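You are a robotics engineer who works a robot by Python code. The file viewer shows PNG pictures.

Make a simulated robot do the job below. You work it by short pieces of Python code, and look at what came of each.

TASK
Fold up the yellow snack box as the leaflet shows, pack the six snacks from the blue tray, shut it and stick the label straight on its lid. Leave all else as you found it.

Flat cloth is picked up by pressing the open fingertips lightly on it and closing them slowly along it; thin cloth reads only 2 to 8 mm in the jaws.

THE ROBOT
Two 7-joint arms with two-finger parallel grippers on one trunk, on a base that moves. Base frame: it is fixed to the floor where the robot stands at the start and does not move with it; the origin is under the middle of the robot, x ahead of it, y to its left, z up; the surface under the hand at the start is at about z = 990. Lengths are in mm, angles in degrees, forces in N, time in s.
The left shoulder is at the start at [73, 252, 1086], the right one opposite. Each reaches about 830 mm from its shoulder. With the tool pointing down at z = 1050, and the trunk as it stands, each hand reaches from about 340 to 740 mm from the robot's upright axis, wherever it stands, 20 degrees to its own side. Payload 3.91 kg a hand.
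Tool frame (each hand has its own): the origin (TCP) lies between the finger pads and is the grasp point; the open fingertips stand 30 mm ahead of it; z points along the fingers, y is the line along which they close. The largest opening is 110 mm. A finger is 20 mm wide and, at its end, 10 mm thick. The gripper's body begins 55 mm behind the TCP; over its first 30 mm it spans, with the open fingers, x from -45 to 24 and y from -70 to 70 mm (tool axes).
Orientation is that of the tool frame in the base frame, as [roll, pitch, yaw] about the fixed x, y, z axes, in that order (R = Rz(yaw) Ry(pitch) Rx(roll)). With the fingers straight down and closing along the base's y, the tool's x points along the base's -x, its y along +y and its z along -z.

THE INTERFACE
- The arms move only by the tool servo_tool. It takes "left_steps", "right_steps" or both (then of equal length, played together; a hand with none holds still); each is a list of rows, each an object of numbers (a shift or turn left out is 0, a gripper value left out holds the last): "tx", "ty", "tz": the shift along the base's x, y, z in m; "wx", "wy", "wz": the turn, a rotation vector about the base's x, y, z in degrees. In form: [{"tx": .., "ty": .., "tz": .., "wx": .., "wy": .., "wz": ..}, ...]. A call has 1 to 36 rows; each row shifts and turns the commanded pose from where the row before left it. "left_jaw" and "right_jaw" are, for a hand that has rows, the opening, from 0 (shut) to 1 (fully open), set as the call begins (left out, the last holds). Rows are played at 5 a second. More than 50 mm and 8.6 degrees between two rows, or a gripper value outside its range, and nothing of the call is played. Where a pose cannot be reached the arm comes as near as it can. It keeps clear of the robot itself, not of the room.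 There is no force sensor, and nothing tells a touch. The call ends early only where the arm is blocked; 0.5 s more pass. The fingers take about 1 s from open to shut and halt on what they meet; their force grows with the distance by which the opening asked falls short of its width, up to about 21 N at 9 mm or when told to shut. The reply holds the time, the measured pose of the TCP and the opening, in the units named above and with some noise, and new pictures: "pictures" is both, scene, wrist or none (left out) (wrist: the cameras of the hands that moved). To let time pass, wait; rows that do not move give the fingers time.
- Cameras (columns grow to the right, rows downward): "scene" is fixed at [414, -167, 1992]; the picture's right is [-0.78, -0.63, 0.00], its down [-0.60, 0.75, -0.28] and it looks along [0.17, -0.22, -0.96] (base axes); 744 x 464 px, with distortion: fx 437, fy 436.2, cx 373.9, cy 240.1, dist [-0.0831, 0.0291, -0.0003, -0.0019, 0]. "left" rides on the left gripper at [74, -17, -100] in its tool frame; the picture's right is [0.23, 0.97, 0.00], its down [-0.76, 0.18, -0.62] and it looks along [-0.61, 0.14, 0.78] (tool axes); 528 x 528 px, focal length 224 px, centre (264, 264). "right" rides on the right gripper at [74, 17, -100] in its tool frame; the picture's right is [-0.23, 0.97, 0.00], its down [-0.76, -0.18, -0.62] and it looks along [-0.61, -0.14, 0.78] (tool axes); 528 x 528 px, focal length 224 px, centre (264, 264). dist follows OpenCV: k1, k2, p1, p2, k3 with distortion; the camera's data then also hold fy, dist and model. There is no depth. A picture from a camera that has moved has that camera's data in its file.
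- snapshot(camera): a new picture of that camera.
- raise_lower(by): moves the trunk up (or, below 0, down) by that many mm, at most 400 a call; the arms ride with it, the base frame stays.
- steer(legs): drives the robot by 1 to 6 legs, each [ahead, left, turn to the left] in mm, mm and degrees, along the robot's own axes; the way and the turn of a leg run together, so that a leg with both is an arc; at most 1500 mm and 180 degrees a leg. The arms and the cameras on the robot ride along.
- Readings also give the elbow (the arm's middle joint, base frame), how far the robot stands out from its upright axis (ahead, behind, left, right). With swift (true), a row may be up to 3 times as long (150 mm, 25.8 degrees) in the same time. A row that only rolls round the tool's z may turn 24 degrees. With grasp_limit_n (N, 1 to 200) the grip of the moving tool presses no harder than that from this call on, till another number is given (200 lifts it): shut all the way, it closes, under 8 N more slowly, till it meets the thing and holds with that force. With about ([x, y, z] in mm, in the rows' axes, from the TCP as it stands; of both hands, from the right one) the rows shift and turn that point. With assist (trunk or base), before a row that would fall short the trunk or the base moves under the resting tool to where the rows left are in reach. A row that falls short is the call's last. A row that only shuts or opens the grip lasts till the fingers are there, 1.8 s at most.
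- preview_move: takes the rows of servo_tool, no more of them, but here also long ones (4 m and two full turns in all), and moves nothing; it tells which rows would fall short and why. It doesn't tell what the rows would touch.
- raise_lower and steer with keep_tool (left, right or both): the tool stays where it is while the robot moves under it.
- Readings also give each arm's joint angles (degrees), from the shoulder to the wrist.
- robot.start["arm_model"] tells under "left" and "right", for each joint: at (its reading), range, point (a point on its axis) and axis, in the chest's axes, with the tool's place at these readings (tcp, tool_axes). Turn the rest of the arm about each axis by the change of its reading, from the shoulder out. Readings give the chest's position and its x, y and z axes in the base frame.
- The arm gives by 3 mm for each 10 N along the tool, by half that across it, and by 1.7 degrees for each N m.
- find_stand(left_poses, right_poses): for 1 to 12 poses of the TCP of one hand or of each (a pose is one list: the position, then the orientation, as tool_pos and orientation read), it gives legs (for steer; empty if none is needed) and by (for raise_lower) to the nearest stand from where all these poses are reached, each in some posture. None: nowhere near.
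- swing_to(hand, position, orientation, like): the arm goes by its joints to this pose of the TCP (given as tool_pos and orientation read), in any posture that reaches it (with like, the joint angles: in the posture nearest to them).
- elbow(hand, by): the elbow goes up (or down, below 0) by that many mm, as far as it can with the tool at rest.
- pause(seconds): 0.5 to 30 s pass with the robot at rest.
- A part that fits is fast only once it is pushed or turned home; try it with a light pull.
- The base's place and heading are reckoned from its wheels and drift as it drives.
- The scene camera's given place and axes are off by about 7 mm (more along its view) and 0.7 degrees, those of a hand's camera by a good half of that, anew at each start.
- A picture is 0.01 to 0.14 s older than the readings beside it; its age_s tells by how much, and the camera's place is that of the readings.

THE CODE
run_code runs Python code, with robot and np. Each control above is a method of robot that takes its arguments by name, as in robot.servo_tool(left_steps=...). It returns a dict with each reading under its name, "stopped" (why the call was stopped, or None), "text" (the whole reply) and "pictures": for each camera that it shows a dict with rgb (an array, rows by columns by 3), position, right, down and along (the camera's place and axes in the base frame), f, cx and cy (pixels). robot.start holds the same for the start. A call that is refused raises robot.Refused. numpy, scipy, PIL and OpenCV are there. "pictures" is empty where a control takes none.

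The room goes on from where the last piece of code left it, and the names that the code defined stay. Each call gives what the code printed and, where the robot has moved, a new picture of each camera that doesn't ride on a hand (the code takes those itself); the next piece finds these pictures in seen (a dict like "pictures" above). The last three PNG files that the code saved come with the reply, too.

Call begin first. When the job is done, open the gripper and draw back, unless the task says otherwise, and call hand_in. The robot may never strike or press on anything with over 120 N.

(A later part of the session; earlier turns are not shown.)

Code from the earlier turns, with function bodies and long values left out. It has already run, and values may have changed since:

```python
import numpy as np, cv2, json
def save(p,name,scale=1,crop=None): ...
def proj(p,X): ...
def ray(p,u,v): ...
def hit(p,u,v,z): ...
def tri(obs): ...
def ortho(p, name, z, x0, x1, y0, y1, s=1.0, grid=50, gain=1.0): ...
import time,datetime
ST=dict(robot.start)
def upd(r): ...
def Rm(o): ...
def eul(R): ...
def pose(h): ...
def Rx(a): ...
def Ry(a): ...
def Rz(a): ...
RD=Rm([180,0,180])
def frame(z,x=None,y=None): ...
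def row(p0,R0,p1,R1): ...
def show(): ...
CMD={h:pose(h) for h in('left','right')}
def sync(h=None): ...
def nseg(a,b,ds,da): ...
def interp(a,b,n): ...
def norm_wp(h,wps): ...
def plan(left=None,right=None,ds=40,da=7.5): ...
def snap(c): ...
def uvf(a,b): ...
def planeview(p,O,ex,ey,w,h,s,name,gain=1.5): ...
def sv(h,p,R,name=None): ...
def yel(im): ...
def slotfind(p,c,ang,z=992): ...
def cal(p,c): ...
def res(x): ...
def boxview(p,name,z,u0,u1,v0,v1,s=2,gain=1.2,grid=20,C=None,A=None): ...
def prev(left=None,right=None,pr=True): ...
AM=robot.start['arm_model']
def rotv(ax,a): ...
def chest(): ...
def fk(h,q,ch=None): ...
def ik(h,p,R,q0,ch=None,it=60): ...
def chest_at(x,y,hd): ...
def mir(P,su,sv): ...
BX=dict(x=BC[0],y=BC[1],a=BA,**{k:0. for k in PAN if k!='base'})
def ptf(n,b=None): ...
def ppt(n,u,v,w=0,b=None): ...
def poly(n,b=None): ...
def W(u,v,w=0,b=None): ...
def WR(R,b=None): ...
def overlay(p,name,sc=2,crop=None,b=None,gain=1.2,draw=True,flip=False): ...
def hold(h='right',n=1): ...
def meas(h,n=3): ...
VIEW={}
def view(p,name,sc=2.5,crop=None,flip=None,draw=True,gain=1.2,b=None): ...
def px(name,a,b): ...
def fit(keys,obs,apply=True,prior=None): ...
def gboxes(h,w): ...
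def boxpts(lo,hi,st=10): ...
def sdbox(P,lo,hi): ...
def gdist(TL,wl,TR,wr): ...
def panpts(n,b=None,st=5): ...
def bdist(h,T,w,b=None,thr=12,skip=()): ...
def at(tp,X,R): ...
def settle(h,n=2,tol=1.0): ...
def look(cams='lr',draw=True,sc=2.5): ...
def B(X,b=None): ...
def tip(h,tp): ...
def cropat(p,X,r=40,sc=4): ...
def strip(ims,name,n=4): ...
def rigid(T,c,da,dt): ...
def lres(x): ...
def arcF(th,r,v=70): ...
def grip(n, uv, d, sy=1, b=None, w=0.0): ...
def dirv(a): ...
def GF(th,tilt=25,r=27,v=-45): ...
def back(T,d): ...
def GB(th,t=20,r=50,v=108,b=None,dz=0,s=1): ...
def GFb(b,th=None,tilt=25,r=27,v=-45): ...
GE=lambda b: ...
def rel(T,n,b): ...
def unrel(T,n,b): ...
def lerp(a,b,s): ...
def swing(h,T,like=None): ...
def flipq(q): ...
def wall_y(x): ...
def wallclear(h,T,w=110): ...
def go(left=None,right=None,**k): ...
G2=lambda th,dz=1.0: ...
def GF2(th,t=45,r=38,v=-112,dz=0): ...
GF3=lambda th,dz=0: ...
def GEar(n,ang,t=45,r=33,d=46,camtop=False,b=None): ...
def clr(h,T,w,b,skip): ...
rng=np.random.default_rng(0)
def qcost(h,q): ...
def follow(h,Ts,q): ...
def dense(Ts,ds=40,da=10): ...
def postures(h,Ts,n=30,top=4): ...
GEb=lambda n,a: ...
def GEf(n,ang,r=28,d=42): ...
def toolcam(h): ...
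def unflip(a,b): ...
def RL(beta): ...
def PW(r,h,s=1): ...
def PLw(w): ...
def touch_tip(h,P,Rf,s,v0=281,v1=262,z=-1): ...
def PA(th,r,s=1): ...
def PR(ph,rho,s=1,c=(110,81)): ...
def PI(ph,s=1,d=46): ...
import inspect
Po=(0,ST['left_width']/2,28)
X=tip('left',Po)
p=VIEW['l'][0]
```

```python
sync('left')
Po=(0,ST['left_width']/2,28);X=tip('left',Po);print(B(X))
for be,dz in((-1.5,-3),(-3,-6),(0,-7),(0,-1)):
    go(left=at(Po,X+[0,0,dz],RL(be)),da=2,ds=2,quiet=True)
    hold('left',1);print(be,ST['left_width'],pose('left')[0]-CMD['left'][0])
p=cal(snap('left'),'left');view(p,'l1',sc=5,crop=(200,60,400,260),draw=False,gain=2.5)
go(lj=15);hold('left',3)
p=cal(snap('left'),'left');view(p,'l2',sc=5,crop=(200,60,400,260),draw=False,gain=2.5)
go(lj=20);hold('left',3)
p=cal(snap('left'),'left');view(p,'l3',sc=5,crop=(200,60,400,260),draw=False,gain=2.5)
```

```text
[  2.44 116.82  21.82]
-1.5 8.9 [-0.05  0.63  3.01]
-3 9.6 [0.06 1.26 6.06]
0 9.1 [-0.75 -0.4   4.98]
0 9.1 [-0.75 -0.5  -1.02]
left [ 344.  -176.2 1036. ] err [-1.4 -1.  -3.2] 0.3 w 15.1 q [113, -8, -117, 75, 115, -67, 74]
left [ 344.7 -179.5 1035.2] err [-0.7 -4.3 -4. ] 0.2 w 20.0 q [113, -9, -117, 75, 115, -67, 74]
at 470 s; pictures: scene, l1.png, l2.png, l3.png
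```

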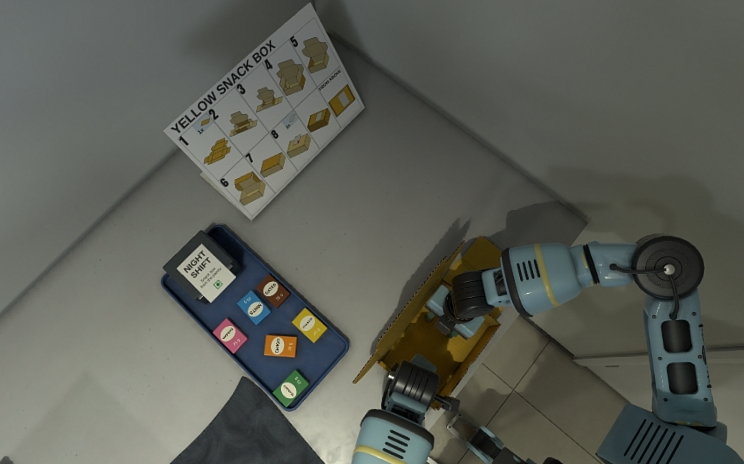

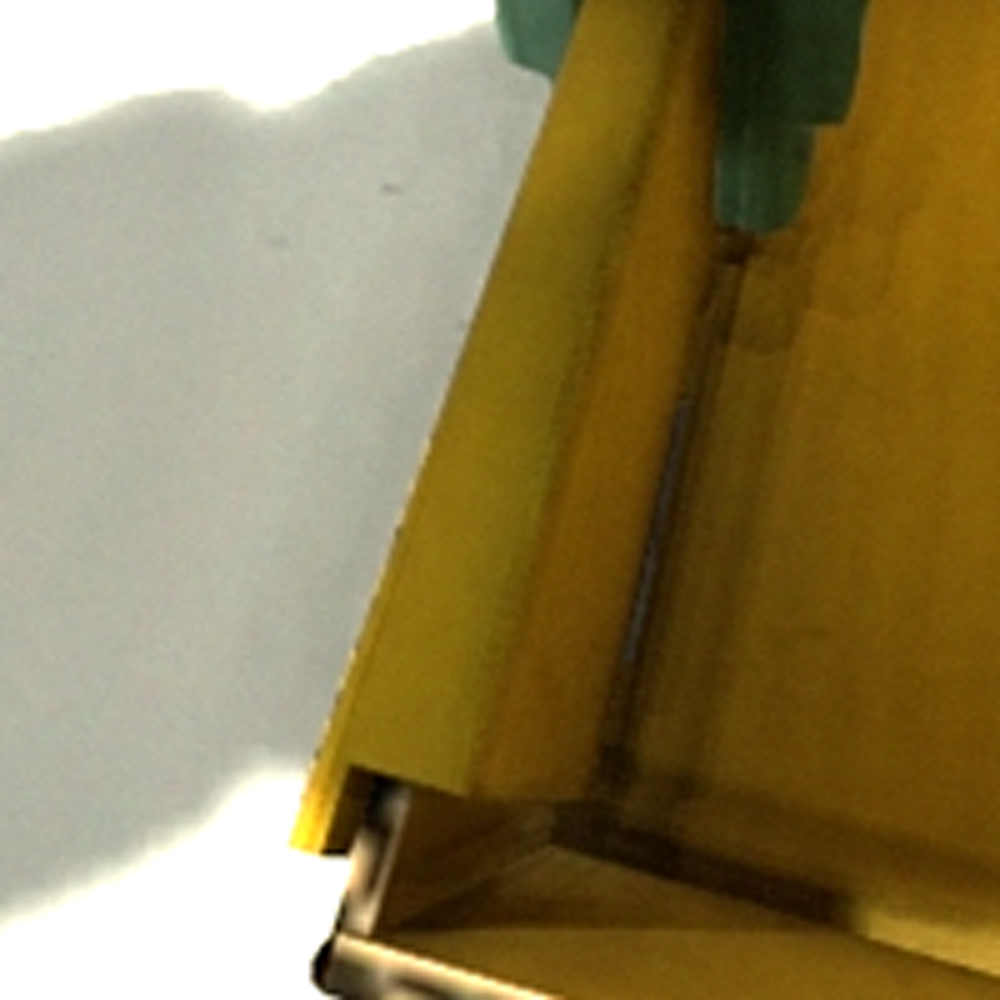

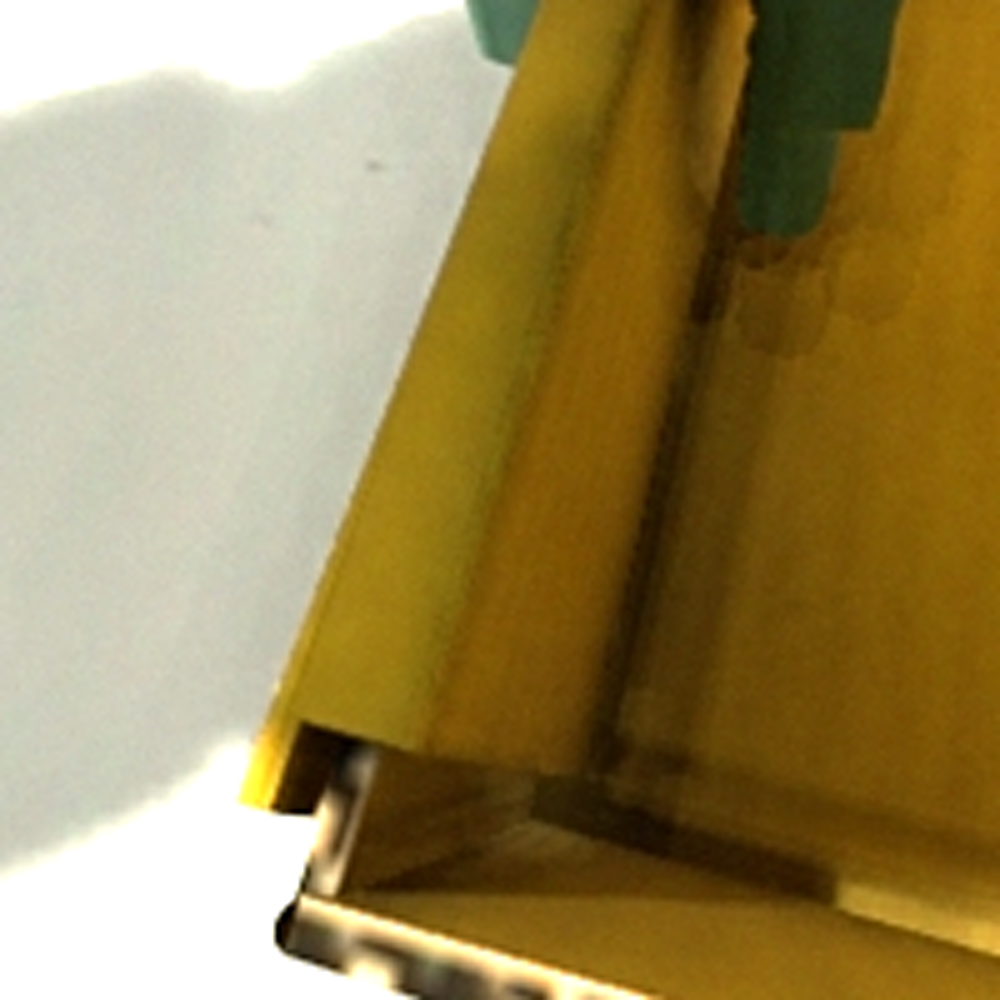

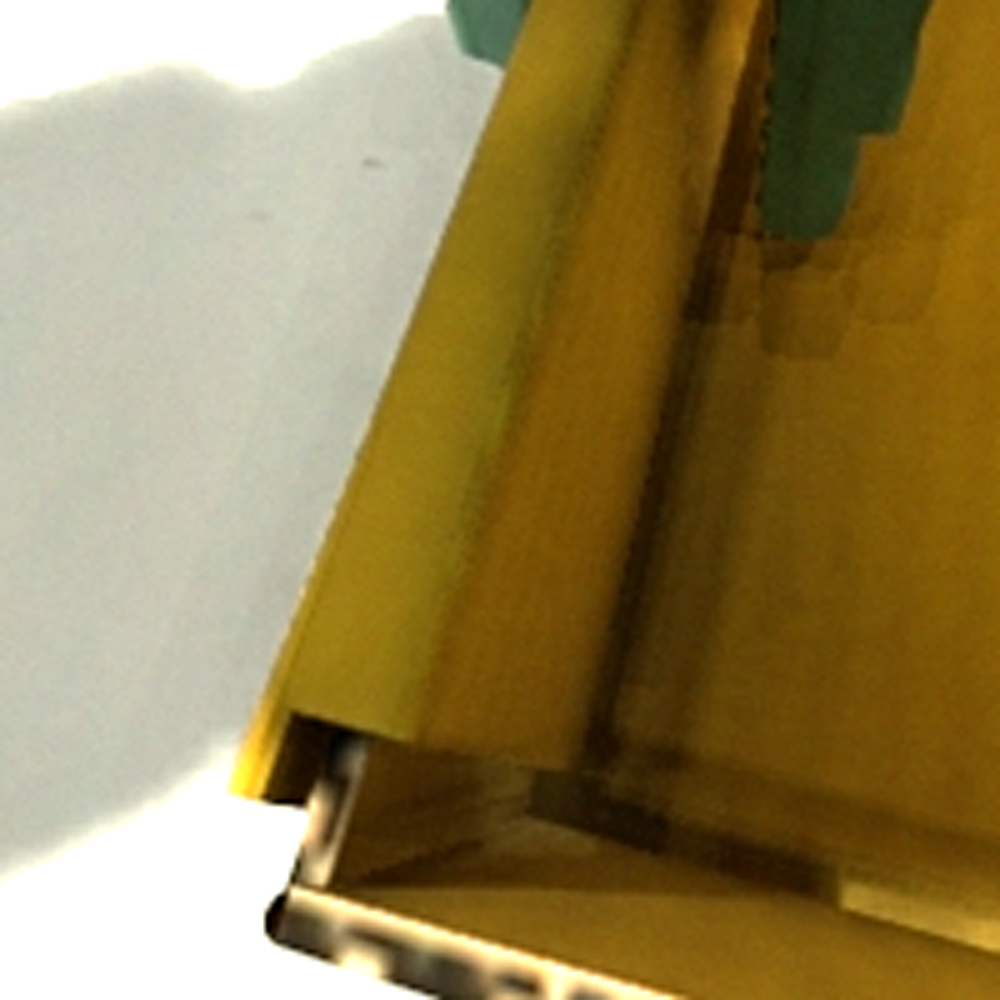

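```python
r=hold('left',1);print(r['text'])
sync('left')
go(left=(CMD['left'][0]+[0,3,0],None),lj=36);hold('left',2)
p=cal(snap('left'),'left');view(p,'l1',draw=False,gain=1.8)
go(left=(CMD['left'][0]+[0,0,85],None),ds=20)
look('l',draw=False)
```

```text
clock: 470.0
left_tool_pos: [344.7, -179.5, 1035.1]
left_orientation: [180.0, -0.1, 179.4]
left_width: 20.0
left_joint angles: [112.9, -8.6, -117.2, 75.2, 114.6, -67.1, 74.5]
left_elbow: [244.9, 94.3, 1332.9]
right_tool_pos: [356.4, -331.4, 1024.9]
right_orientation: [-180.0, 12.2, -91.1]
right_width: 50.2
right_joint angles: [-55.0, 134.9, 42.9, 105.9, 113.4, -51.3, -45.6]
right_elbow: [159.4, -555.4, 1355.5]
left joints allow a turn about the tool's z of: [250.0, -100.0]
trunk travel left (down, up): [-513.0, 2.0]
robot x, y, heading: [-75.4, -81.9, -0.3]
stands out: [489.0, 280.0, 315.0, 554.0]
chest position: [-93.6, -80.9, 1261.3]
chest axes: [[0.9922, -0.0035, -0.1248], [0.0035, 1.0, -0.0004], [0.1248, 0.0, 0.9922]]
left [ 342.6 -175.3 1035.3] err [-2.1  1.2  0.2] 0.1 w 36.3 q [113, -8, -117, 76, 114, -67, 75]
left [ 343.1 -176.  1121.2] err [-1.6  0.5  1.1] 0.1 w 36.3 q [121, -6, -112, 75, 120, -74, 72]
at 473 s; pictures: scene, l1.png, l.png
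```

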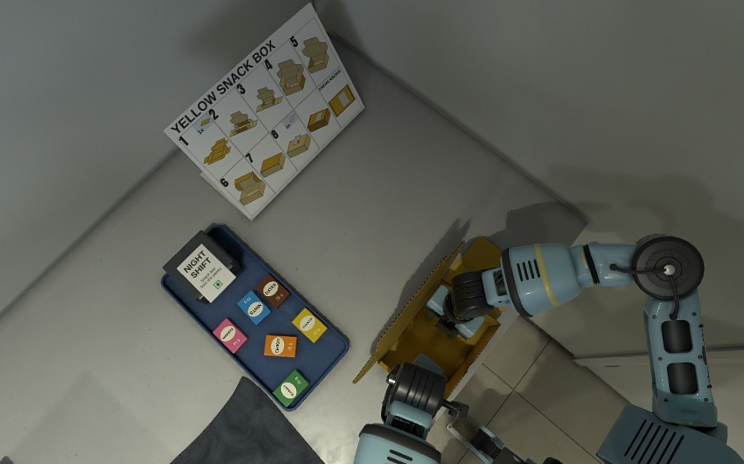

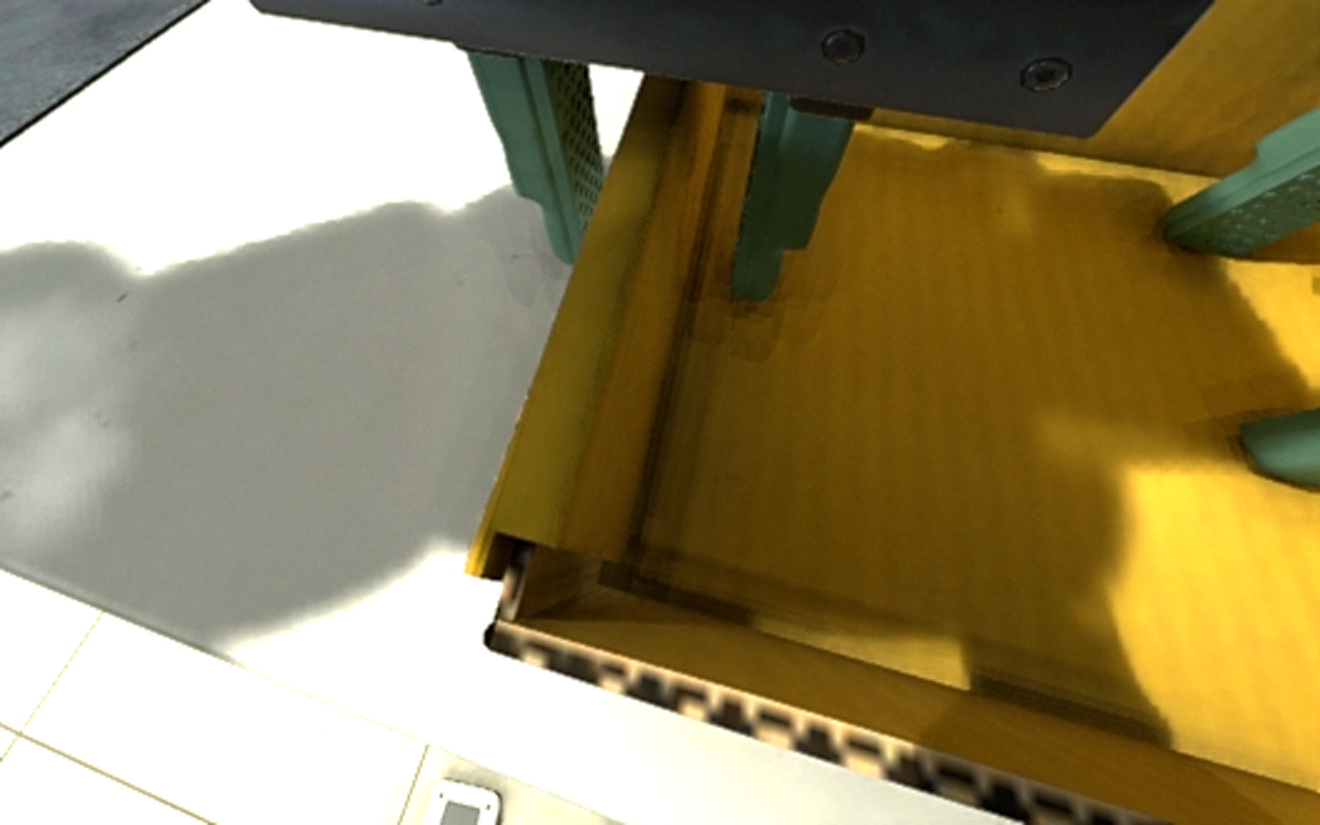

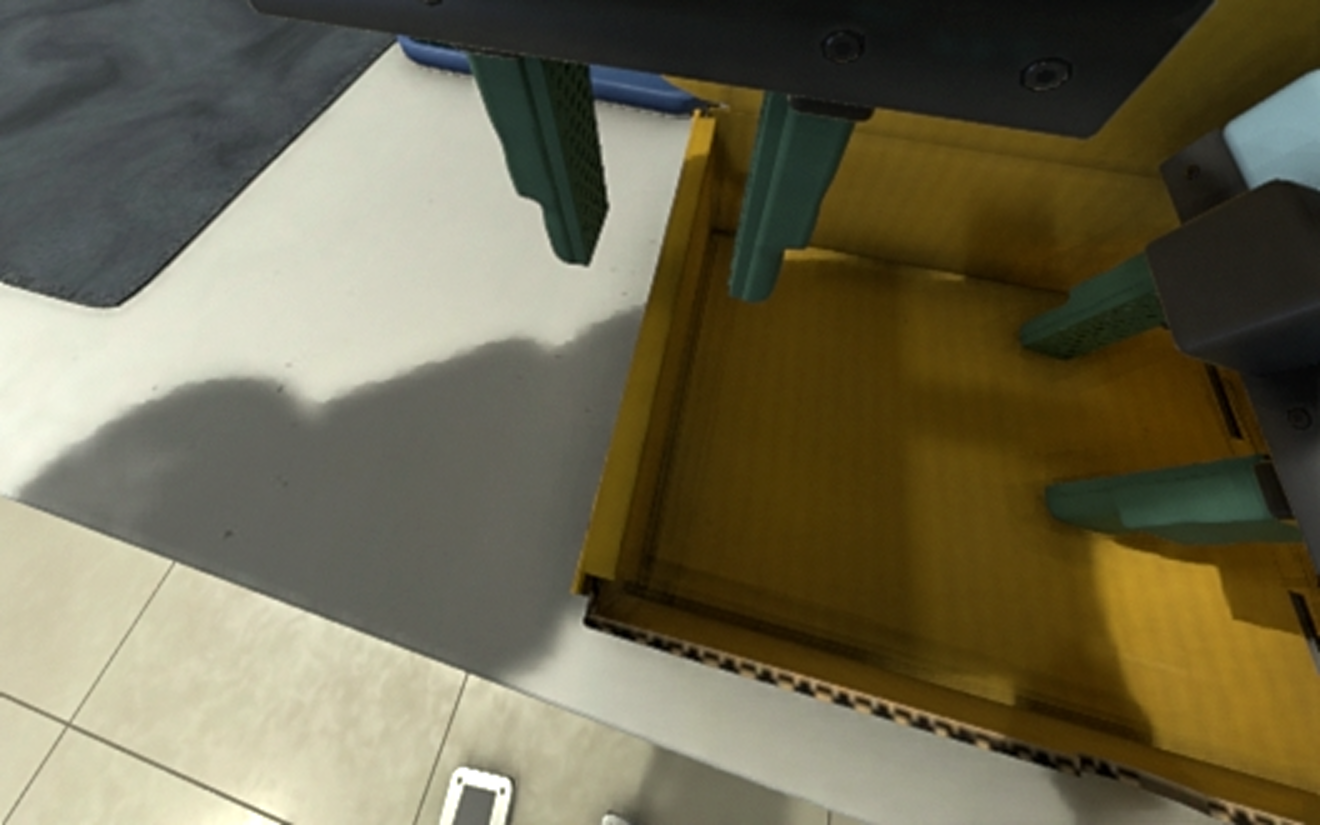

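```python
def wingpaths(s=-1,VH=113.):
    Pp=lambda w:(0,s*w/2,30)
    RS=lambda be:RL(s*be)
    pw=lambda r,h:W(0,s*(VH+np.sqrt(r*r-h*h)),h)
    a=[at(Pp(80),W(0,s*281,40),RS(3.2)),at(Pp(80),W(0,s*281,0),RS(3.2))]
    b=[at(Pp(80),pw(r,h),RS(be)) for r,h,be in[(156,4,3.2),(156,9,8),(156,14,20),(156,20,35),(156,27,50),(156.5,33,63),(156.5,38,75)]]
    c=[at(Pp(80),PA(14,r,s),RS(73)) for r in(150,142,130)]
    d=[at(Pp(40),PA(th,130,s),RS(be)) for th,be in[(22,66),(30,58),(40,48),(50,38),(60,28),(70,18),(85,4),(94,0)]]
    return a,b,c,d
b0=dict(BX)
for y in(-160,-115,-70):
    BX['y']=y
    a,b,c,d=wingpaths()
    print(y,'wall clear',min(wallclear('right',T) for T in a+b+c+d))
    Q=postures('right',a+b+c+d,n=20)
    for q in Q: print('   min elbow y',min(fk('right',x)[2][3][1] for x in q),'min elbow z',min(fk('right',x)[2][3][2] for x in q))
BX.update(b0)
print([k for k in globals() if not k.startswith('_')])
```

```text
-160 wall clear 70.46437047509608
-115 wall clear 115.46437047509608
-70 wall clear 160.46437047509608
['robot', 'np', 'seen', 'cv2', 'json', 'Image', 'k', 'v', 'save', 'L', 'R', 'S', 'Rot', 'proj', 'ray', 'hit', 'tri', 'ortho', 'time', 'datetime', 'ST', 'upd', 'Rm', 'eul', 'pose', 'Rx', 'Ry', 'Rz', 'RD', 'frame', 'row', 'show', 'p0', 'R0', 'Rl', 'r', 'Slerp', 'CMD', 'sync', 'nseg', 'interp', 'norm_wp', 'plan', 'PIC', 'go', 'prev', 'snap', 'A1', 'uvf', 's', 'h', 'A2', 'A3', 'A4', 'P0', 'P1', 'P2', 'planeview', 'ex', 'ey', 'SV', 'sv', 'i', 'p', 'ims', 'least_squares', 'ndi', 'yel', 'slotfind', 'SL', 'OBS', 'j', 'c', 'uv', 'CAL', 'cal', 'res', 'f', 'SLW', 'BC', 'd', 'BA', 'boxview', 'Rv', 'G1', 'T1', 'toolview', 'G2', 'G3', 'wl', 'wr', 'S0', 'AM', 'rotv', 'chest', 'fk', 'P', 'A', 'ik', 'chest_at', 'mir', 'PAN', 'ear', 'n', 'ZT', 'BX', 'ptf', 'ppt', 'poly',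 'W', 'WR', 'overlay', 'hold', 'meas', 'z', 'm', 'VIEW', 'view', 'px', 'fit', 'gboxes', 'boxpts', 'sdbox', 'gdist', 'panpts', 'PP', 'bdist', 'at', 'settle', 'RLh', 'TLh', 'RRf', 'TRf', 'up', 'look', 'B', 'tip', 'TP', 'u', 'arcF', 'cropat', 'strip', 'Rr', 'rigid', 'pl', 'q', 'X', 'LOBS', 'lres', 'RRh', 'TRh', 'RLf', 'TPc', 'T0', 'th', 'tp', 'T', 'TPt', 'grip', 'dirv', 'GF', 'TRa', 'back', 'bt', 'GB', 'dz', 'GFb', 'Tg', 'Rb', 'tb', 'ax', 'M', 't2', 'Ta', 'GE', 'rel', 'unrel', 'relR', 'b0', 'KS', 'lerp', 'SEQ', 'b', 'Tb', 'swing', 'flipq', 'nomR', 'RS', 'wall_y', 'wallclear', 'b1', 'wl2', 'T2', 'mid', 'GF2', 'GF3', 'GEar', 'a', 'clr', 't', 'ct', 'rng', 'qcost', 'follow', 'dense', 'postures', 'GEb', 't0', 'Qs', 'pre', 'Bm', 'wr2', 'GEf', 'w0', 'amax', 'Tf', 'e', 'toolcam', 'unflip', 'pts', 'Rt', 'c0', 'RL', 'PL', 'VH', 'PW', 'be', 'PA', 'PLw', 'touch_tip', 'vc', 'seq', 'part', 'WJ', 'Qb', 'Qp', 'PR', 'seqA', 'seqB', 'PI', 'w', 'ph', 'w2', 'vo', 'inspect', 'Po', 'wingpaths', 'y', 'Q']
at 473 s; pictures: none, as the robot has not moved
```

```python
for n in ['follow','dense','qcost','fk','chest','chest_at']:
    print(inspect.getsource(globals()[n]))
print(mir, AM['right']['range'], AM['left']['range'])
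BX['y']=-115
a,b,c,d=wingpaths()
rg=np.array(AM['right']['range'])
for T in a+b+c+d:
    best=[]
    for i in range(12):
        s0=np.array(ST['right_joint angles'],float);s0[4:]=rng.uniform(rg[4:,0],rg[4:,1])*0.8;s0[:4]+=rng.normal(0,25,4)
        q,e=ik('right',T[0],T[1],np.clip(s0,rg[:,0],rg[:,1]),it=100);best.append((round(e,1),np.round(q).astype(int).tolist()))
    best.sort();print(np.round(T[0]),best[0],sum(x[0]<1 for x in best))
BX.update(b0)
```

```text
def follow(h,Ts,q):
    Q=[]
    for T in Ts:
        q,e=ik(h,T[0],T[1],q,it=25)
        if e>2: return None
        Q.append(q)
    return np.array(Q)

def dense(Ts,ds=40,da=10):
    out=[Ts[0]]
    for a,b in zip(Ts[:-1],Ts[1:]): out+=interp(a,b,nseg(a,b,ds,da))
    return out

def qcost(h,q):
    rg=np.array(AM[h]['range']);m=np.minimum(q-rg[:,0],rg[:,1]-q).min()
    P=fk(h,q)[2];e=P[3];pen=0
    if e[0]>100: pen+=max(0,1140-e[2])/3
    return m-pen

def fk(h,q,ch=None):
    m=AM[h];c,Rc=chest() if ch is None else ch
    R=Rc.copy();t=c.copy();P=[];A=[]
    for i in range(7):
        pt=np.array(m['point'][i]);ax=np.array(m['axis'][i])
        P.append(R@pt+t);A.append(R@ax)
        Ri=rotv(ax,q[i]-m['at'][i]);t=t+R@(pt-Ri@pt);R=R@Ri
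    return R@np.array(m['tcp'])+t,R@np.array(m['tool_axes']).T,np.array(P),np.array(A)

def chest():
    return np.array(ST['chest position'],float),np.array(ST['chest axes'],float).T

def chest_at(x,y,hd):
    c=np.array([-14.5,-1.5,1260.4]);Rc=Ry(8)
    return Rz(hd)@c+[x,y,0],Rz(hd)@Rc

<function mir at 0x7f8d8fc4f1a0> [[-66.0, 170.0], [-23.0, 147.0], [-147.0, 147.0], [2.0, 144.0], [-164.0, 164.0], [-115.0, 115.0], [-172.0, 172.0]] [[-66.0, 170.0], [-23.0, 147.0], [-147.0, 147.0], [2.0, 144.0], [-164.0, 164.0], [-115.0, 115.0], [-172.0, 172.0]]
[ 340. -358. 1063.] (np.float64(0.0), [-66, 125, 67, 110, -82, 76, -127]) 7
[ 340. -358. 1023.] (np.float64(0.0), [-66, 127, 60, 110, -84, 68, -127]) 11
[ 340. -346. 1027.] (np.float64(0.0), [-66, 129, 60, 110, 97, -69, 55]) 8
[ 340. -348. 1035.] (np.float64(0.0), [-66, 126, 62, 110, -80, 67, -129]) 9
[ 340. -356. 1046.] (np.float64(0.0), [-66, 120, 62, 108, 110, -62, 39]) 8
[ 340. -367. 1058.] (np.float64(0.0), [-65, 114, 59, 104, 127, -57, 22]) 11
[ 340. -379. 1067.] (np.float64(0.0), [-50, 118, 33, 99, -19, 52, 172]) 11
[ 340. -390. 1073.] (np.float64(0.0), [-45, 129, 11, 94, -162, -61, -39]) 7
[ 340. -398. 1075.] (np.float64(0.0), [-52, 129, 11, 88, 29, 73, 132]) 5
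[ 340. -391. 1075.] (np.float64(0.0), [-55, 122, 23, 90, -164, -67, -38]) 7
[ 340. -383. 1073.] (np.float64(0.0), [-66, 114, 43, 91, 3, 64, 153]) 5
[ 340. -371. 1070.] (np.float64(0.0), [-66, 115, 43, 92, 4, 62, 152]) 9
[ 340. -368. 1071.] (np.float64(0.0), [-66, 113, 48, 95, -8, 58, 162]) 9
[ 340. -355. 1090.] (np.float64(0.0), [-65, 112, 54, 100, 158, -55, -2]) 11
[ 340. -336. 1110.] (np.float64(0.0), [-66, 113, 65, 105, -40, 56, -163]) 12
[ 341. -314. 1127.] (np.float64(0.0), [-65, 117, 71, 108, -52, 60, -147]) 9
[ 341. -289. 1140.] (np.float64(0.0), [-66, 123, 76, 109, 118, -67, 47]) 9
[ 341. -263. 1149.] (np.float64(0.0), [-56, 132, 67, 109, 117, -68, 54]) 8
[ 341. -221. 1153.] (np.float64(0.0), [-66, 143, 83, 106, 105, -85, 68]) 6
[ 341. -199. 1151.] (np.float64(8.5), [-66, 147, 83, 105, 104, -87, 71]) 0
at 473 s; pictures: none, as the robot has not moved
```

```python
import contextlib,io
def withstand(x,y,hd):
    c,Rc=chest_at(x,y,hd);ST['chest position']=c.tolist();ST['chest axes']=Rc.T.tolist()
def rollpaths(s=-1):
    Qb_=(0,-s*41.,30)
    A=[at(Qb_,W(0,s*212,100),RL(0))]+[at(Qb_,PA(th,137,s),RL(0)) for th in(50,70,93)]+[at(Qb_,PR(ph,57.5,s),RL(0)) for ph in(30,60,85)]+[at((0,0,30),W(0,s*109,20),RL(0))]
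    return A
def bestpost(h,Ts,seeds):
    Ts=dense(Ts,60,15);best=(-99,None)
    for s0 in seeds:
        q,e=ik(h,Ts[0][0],Ts[0][1],s0,it=60)
        if e>1: continue
        Q=follow(h,Ts,q)
        if Q is None: continue
        c=min(qcost(h,q) for q in Q)
        if c>best[0]: best=(c,Q)
    return best
sR=[np.array(x,float) for x in([-50,125,50,95,97,-69,55],[-50,125,50,95,-82,70,-127],[-20,120,20,95,97,-69,55],[-20,120,20,95,-82,70,-127])]
keep={k:ST[k] for k in('chest position','chest axes')}
t0=time.time()
for (bx,by,ba) in[(342,-130,0),(350,-200,-20),(360,-260,-35)]:
  for (x,y,hd) in[(-75,-82,0),(-130,-82,0),(-180,-82,0),(-130,-82,-15),(-130,0,-15)]:
    BX.update(x=bx,y=by,a=ba);withstand(x,y,hd)
    a,b,c,d=wingpaths();cst,Q=bestpost('right',a+b+c+d+rollpaths(),sR)
    print((bx,by,ba),(x,y,hd),round(cst),'wc',round(min(wallclear('right',T) for T in a+b+c+d)),None if Q is None else (np.round(Q[0]).astype(int).tolist(),np.round(Q.min(0)).astype(int).tolist(),np.round(Q.max(0)).astype(int).tolist(),round(min(fk('right',q)[2][3][1] for q in Q))))
ST.update(keep);BX.update(b0);print(time.time()-t0)
```

```text
(342, -130, 0) (-75, -82, 0) -99 wc 100 None
(342, -130, 0) (-130, -82, 0) -99 wc 100 None
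(342, -130, 0) (-180, -82, 0) -99 wc 100 None
(342, -130, 0) (-130, -82, -15) -99 wc 100 None
(342, -130, 0) (-130, 0, -15) -99 wc 100 None
(350, -200, -20) (-75, -82, 0) 9 wc 41 ([-45, 108, 47, 125, 96, -75, 69], [-57, 73, 31, 109, 91, -88, -3], [-39, 137, 69, 125, 153, -50, 86], -669)
(350, -200, -20) (-130, -82, 0) 0 wc 41 ([-49, 117, 48, 114, 100, -71, 63], [-56, 40, -102, 100, 92, -93, -10], [117, 120, 50, 114, 164, -48, 79], -668)
(350, -200, -20) (-180, -82, 0) -99 wc 41 None
(350, -200, -20) (-130, -82, -15) -99 wc 41 None
(350, -200, -20) (-130, 0, -15) -99 wc 41 None
(360, -260, -35) (-75, -82, 0) 11 wc 29 ([-41, 94, 46, 133, 91, -83, 81], [-48, 42, 41, 116, 85, -93, 22], [-28, 132, 55, 133, 125, -61, 96], -667)
(360, -260, -35) (-130, -82, 0) 11 wc 29 ([-44, 105, 46, 122, 95, -76, 78], [-54, 58, 35, 103, 91, -88, 14], [-34, 136, 61, 124, 136, -46, 88], -668)
(360, -260, -35) (-180, -82, 0) 4 wc 29 ([-48, 114, 47, 111, 99, -72, 74], [-62, 76, 27, 90, 97, -90, -3], [-37, 139, 73, 115, 159, -36, 82], -669)
(360, -260, -35) (-130, -82, -15) -99 wc 29 None
(360, -260, -35) (-130, 0, -15) -99 wc 29 None
5.714937210083008
at 473 s; pictures: none, as the robot has not moved
```

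```python
def wingpaths(s=-1):
    Pp=lambda w,z=30:(0,s*w/2,z)
    RS=lambda be:RL(s*be)
    a=[at(Pp(50,16),W(0,s*300,40),RS(50)),at(Pp(50,16),W(0,s*300,-6),RS(50)),at(Pp(50,16),W(0,s*274,-6),RS(50))]
    b=[at(Pp(50,16),PA(th,r,s),RS(50)) for th,r in[(2,160),(10,159.5),(20,158.5),(28,157)]]
    c=[at(Pp(50),PA(th,r,s),RS(50)) for th,r in[(32,143),(33,130)]]
    d=[at(Pp(50),PA(th,130,s),RS(be)) for th,be in[(40,45),(50,37),(60,28),(70,18),(85,4),(94,0)]]
    return a,b,c,d
def holdL(): return at((10,0,30),W(12,48,2),WR(Rx(-12)@Rz(-90)@RD))
sL=[np.array(ST['left_joint angles'],float),np.array([114,-8,-117,76,-65,66,-106.]),np.array([-50,125,50,95,97,-69,55.]),np.array([-50,125,50,95,-82,70,-127.])]
for (bx,by,ba) in[(345,-240,-30),(355,-250,-35),(360,-270,-40),(370,-280,-45)]:
    BX.update(x=bx,y=by,a=ba)
    a,b,c,d=wingpaths();cst,Q=bestpost('right',a+b+c+d+rollpaths(),sR)
    print((bx,by,ba),round(cst),'wc',round(min(wallclear('right',T) for T in a+b+c+d)),None if Q is None else (np.round(Q[0]).astype(int).tolist(),np.round(Q.min(0)).astype(int).tolist(),np.round(Q.max(0)).astype(int).tolist(),round(min(fk('right',q)[2][3][1] for q in Q))))
    print('  corners',W(76,115)[:2],W(-76,-113)[:2],'tip',W(0,-260)[:2])
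    for nm,T in(('hold',holdL()),('hold flipped',at((0,0,30),W(0,55,2),WR(Rx(-12)@Rz(90)@RD))),('pinch',at((0,0,30),W(0,109,20),RL(0)))):
        cst,Q=bestpost('left',[(T[0]+[0,0,100],T[1]),T],sL);print('  ',nm,round(cst),None if Q is None else np.round(Q[-1]).astype(int).tolist(),'gd',min(gdist(T,50,X,62) for X in d+rollpaths()))
BX.update(b0)
```

```text
(345, -240, -30) 12 wc 43 ([-46, 59, 53, 123, 114, -67, 31], [-51, 59, 42, 116, 98, -92, 25], [-35, 134, 59, 132, 114, -57, 93], -667)
  corners [ 468.32 -178.41] [ 222.68 -299.86] tip [ 215.   -465.17]
   hold 15 [99, -8, -103, 60, 108, -72, -55] gd (55.1, 'box', 'f+')
   hold flipped 15 [109, -8, -120, 65, 127, -61, 120] gd (18.3, 'cam', 'F+')
   pinch 18 [109, -5, -115, 66, 112, -72, 36] gd (85.9, 'j6', 'body')
(355, -250, -35) 10 wc 53 ([-46, 54, 55, 127, 110, -67, 36], [-51, 53, 43, 115, 99, -92, 31], [-33, 133, 58, 134, 112, -58, 97], -666)
  corners [ 483.22 -199.39] [ 227.93 -298.97] tip [ 205.87 -462.98]
   hold 10 [97, -13, -102, 50, 109, -76, -65] gd (55.1, 'box', 'f+')
   hold flipped 11 [106, -12, -118, 56, 127, -66, 112] gd (18.3, 'cam', 'F+')
   pinch 14 [106, -9, -113, 56, -69, 75, -154] gd (85.9, 'j6', 'body')
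(360, -270, -40) 7 wc 55 ([-45, 48, 57, 131, 106, -69, 40], [-50, 46, 44, 116, 98, -95, 35], [-32, 131, 58, 137, 111, -61, 100], -665)
  corners [ 492.14 -230.76] [ 229.15 -307.71] tip [ 192.88 -469.17]
   hold 2 [95, -21, -100, 35, 108, -80, -76] gd (55.1, 'box', 'f+')
   hold flipped 5 [102, -18, -116, 43, 127, -72, 103] gd (18.3, 'cam', 'F+')
   pinch 7 [102, -16, -110, 43, -71, 79, -163] gd (85.9, 'j6', 'body')
(370, -280, -45) 4 wc 72 ([-45, 44, 58, 135, 102, -68, 46], [-49, 42, 43, 115, 95, -95, 40], [-30, 131, 58, 140, 112, -60, 104], -666)
  corners [ 505.06 -252.42] [ 236.36 -306.16] tip [ 186.15 -463.85]
   hold -99 None gd (55.1, 'box', 'f+')
   hold flipped -99 None gd (18.3, 'cam', 'F+')
   pinch -99 None gd (85.9, 'j6', 'body')
at 473 s; pictures: none, as the robot has not moved
```

```python
bN=dict(BX,x=345,y=-250,a=-31)
BX.update(bN);a,b,c,d=wingpaths();BX.update(b0)
sync('right');p_,R_=CMD['right']
Tpark=(a[0][0]+[0,0,110],a[0][1])
path=[(p_+[-5,0,30],R_),(p_+[-15,0,130],R_),(np.array([290,-400,1170.]),R_),Tpark]
if prev(right=path):
    go(right=path[:2],ds=25);go(right=path[2:])
look('lrs')
```

```text
every row is in reach
right [ 339.9 -333.  1150.2] err [-1.5 -1.6 -4.7] 0.2 w 50.0 q [-40, 132, 47, 108, 123, -66, -46]
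right [ 192.9 -505.7 1162.8] err [ 0.4 -1.8 -7. ] 0.7 w 50.0 q [-24, 58, 60, 124, 116, -89, 49]
at 479 s; pictures: scene, l.png, r.png, s.png
```

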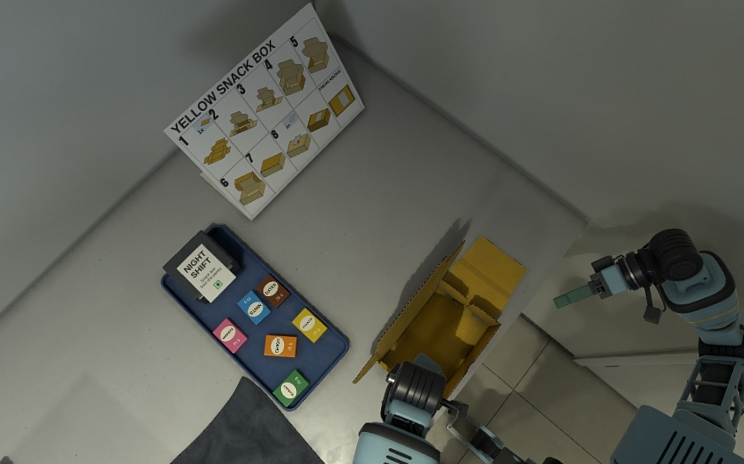

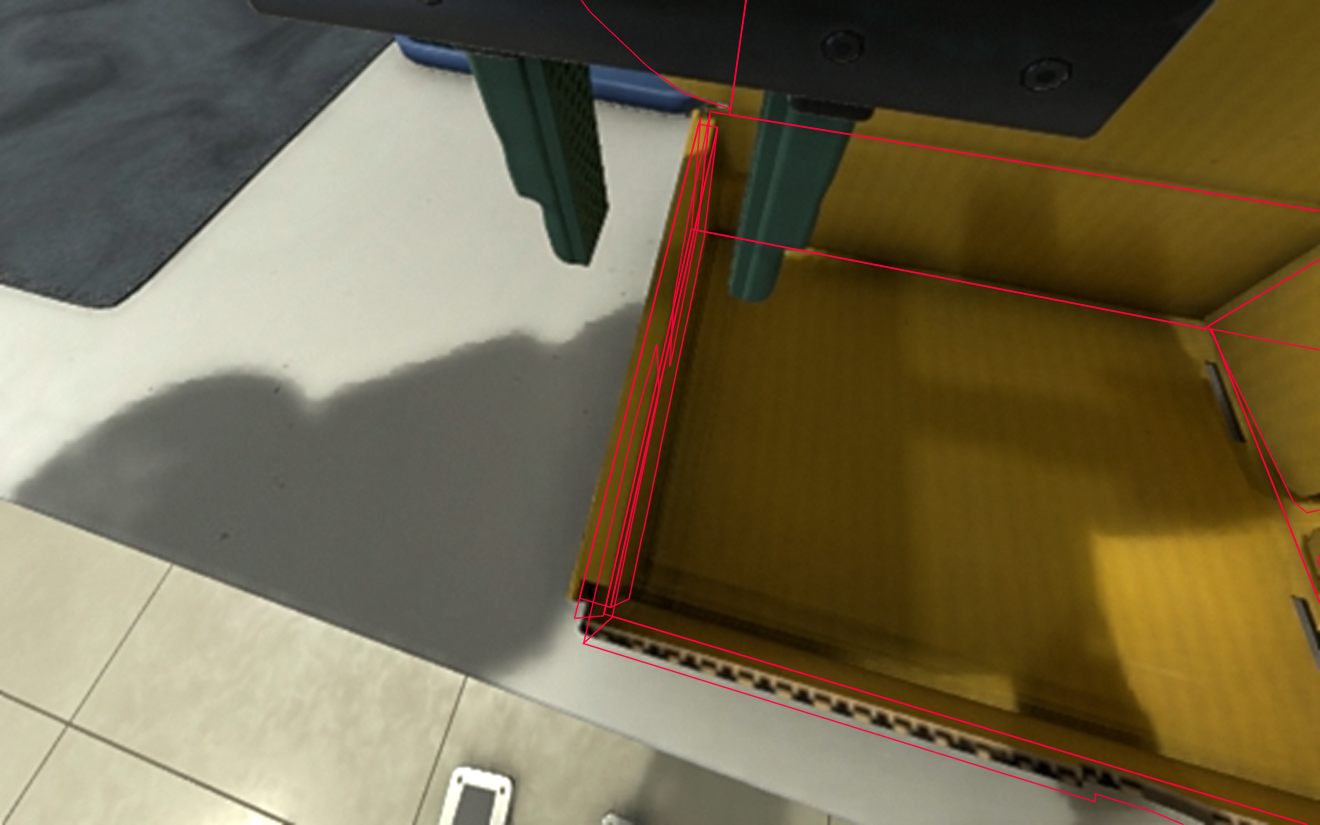

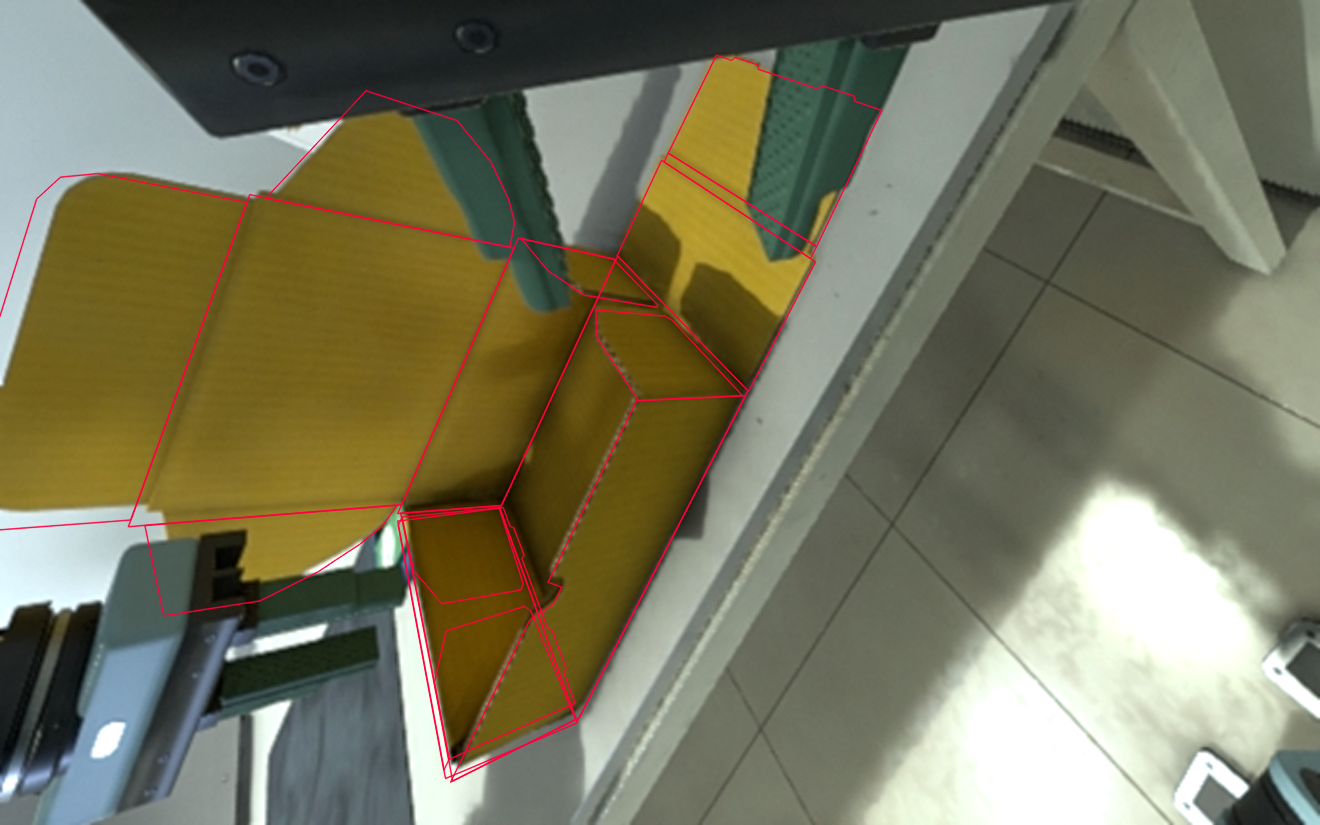

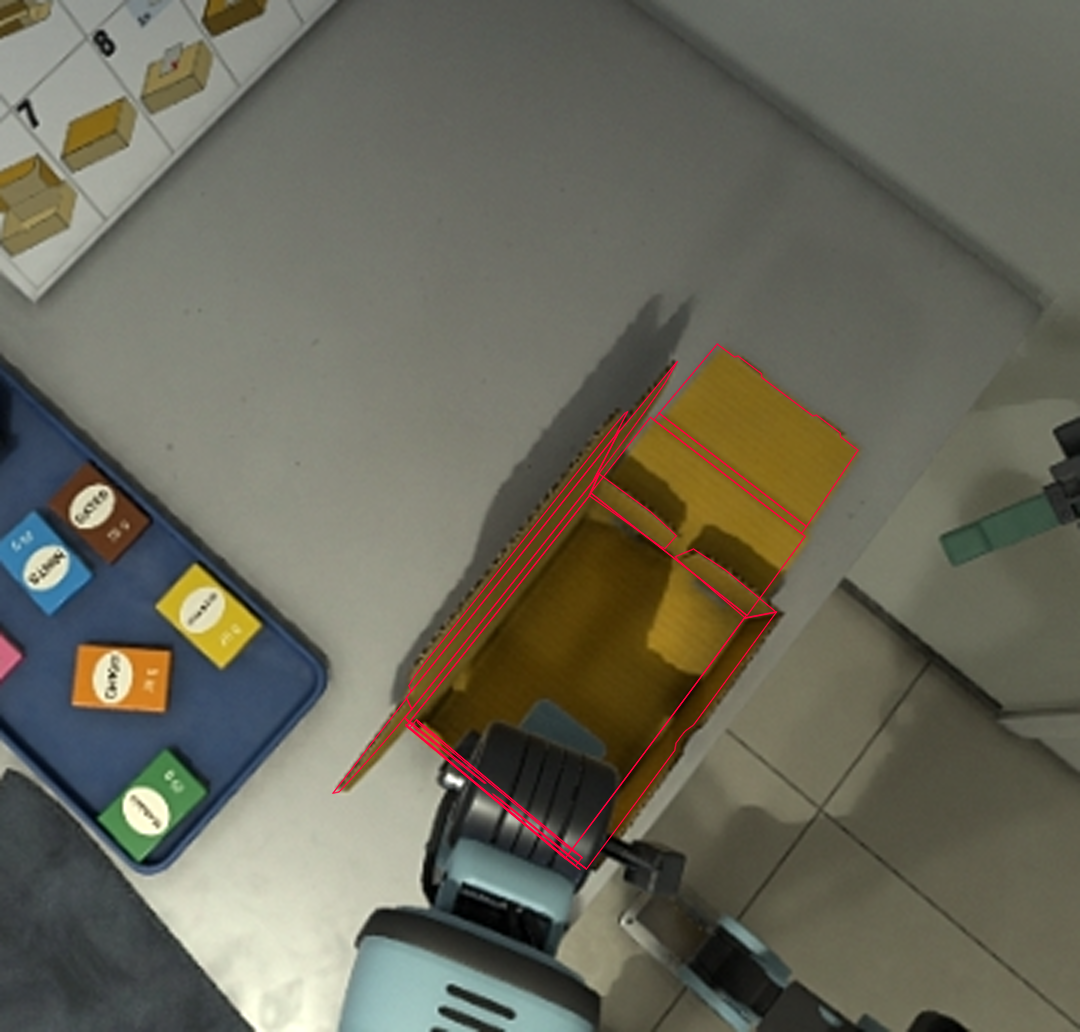

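```python
settle('right');settle('left')
Tp=at((0,0,30),W(0,112,25),RL(0))
go(left=[(Tp[0]+[0,0,75],Tp[1])]);settle('left')
go(left=[Tp],ds=20);go(lj=0);hold('left',3);print(ST['left_width'])
sync('left')
Tq=CMD['left'];c0=W(0,0,0)
path=[(Tq[0]+[0,0,1],Tq[1])]+[rigid(Tq,c0,(bN['a']-BX['a'])*f,np.array([bN['x']-BX['x'],bN['y']-BX['y'],0])*f+[0,0,1]) for f in np.linspace(0.125,1,8)]
if prev(left=path):
    go(left=path,ds=10,da=3);BX.update(bN)
look('lrs')
```

```text
right settled err [ 1.15 -1.92  0.56] 0.41
left settled err [0.6 0.7 0.7] 0.14
left [ 343.3 -174.9 1120.6] err [0.4 0.7 0.2] 0.3 w 36.3 q [121, -6, -112, 76, 120, -74, 73]
left settled err [ 0.09  0.55 -1.5 ] 0.35
left [ 343.4 -176.4 1043.3] err [ 0.5 -0.8 -2.1] 0.4 w 36.3 q [114, -8, -117, 77, 115, -67, 75]
left [ 343.3 -176.3 1043.1] err [ 0.4 -0.7 -2.3] 0.3 w 9.3 q [114, -8, -117, 77, 115, -67, 75]
9.2
every row is in reach
left [ 403.6 -154.2 1044.4] err [1.  0.7 0.2] 0.1 w 9.2 q [109, -6, -114, 64, 112, -73, 34]
at 490 s; pictures: scene, l.png, r.png, s.png
```

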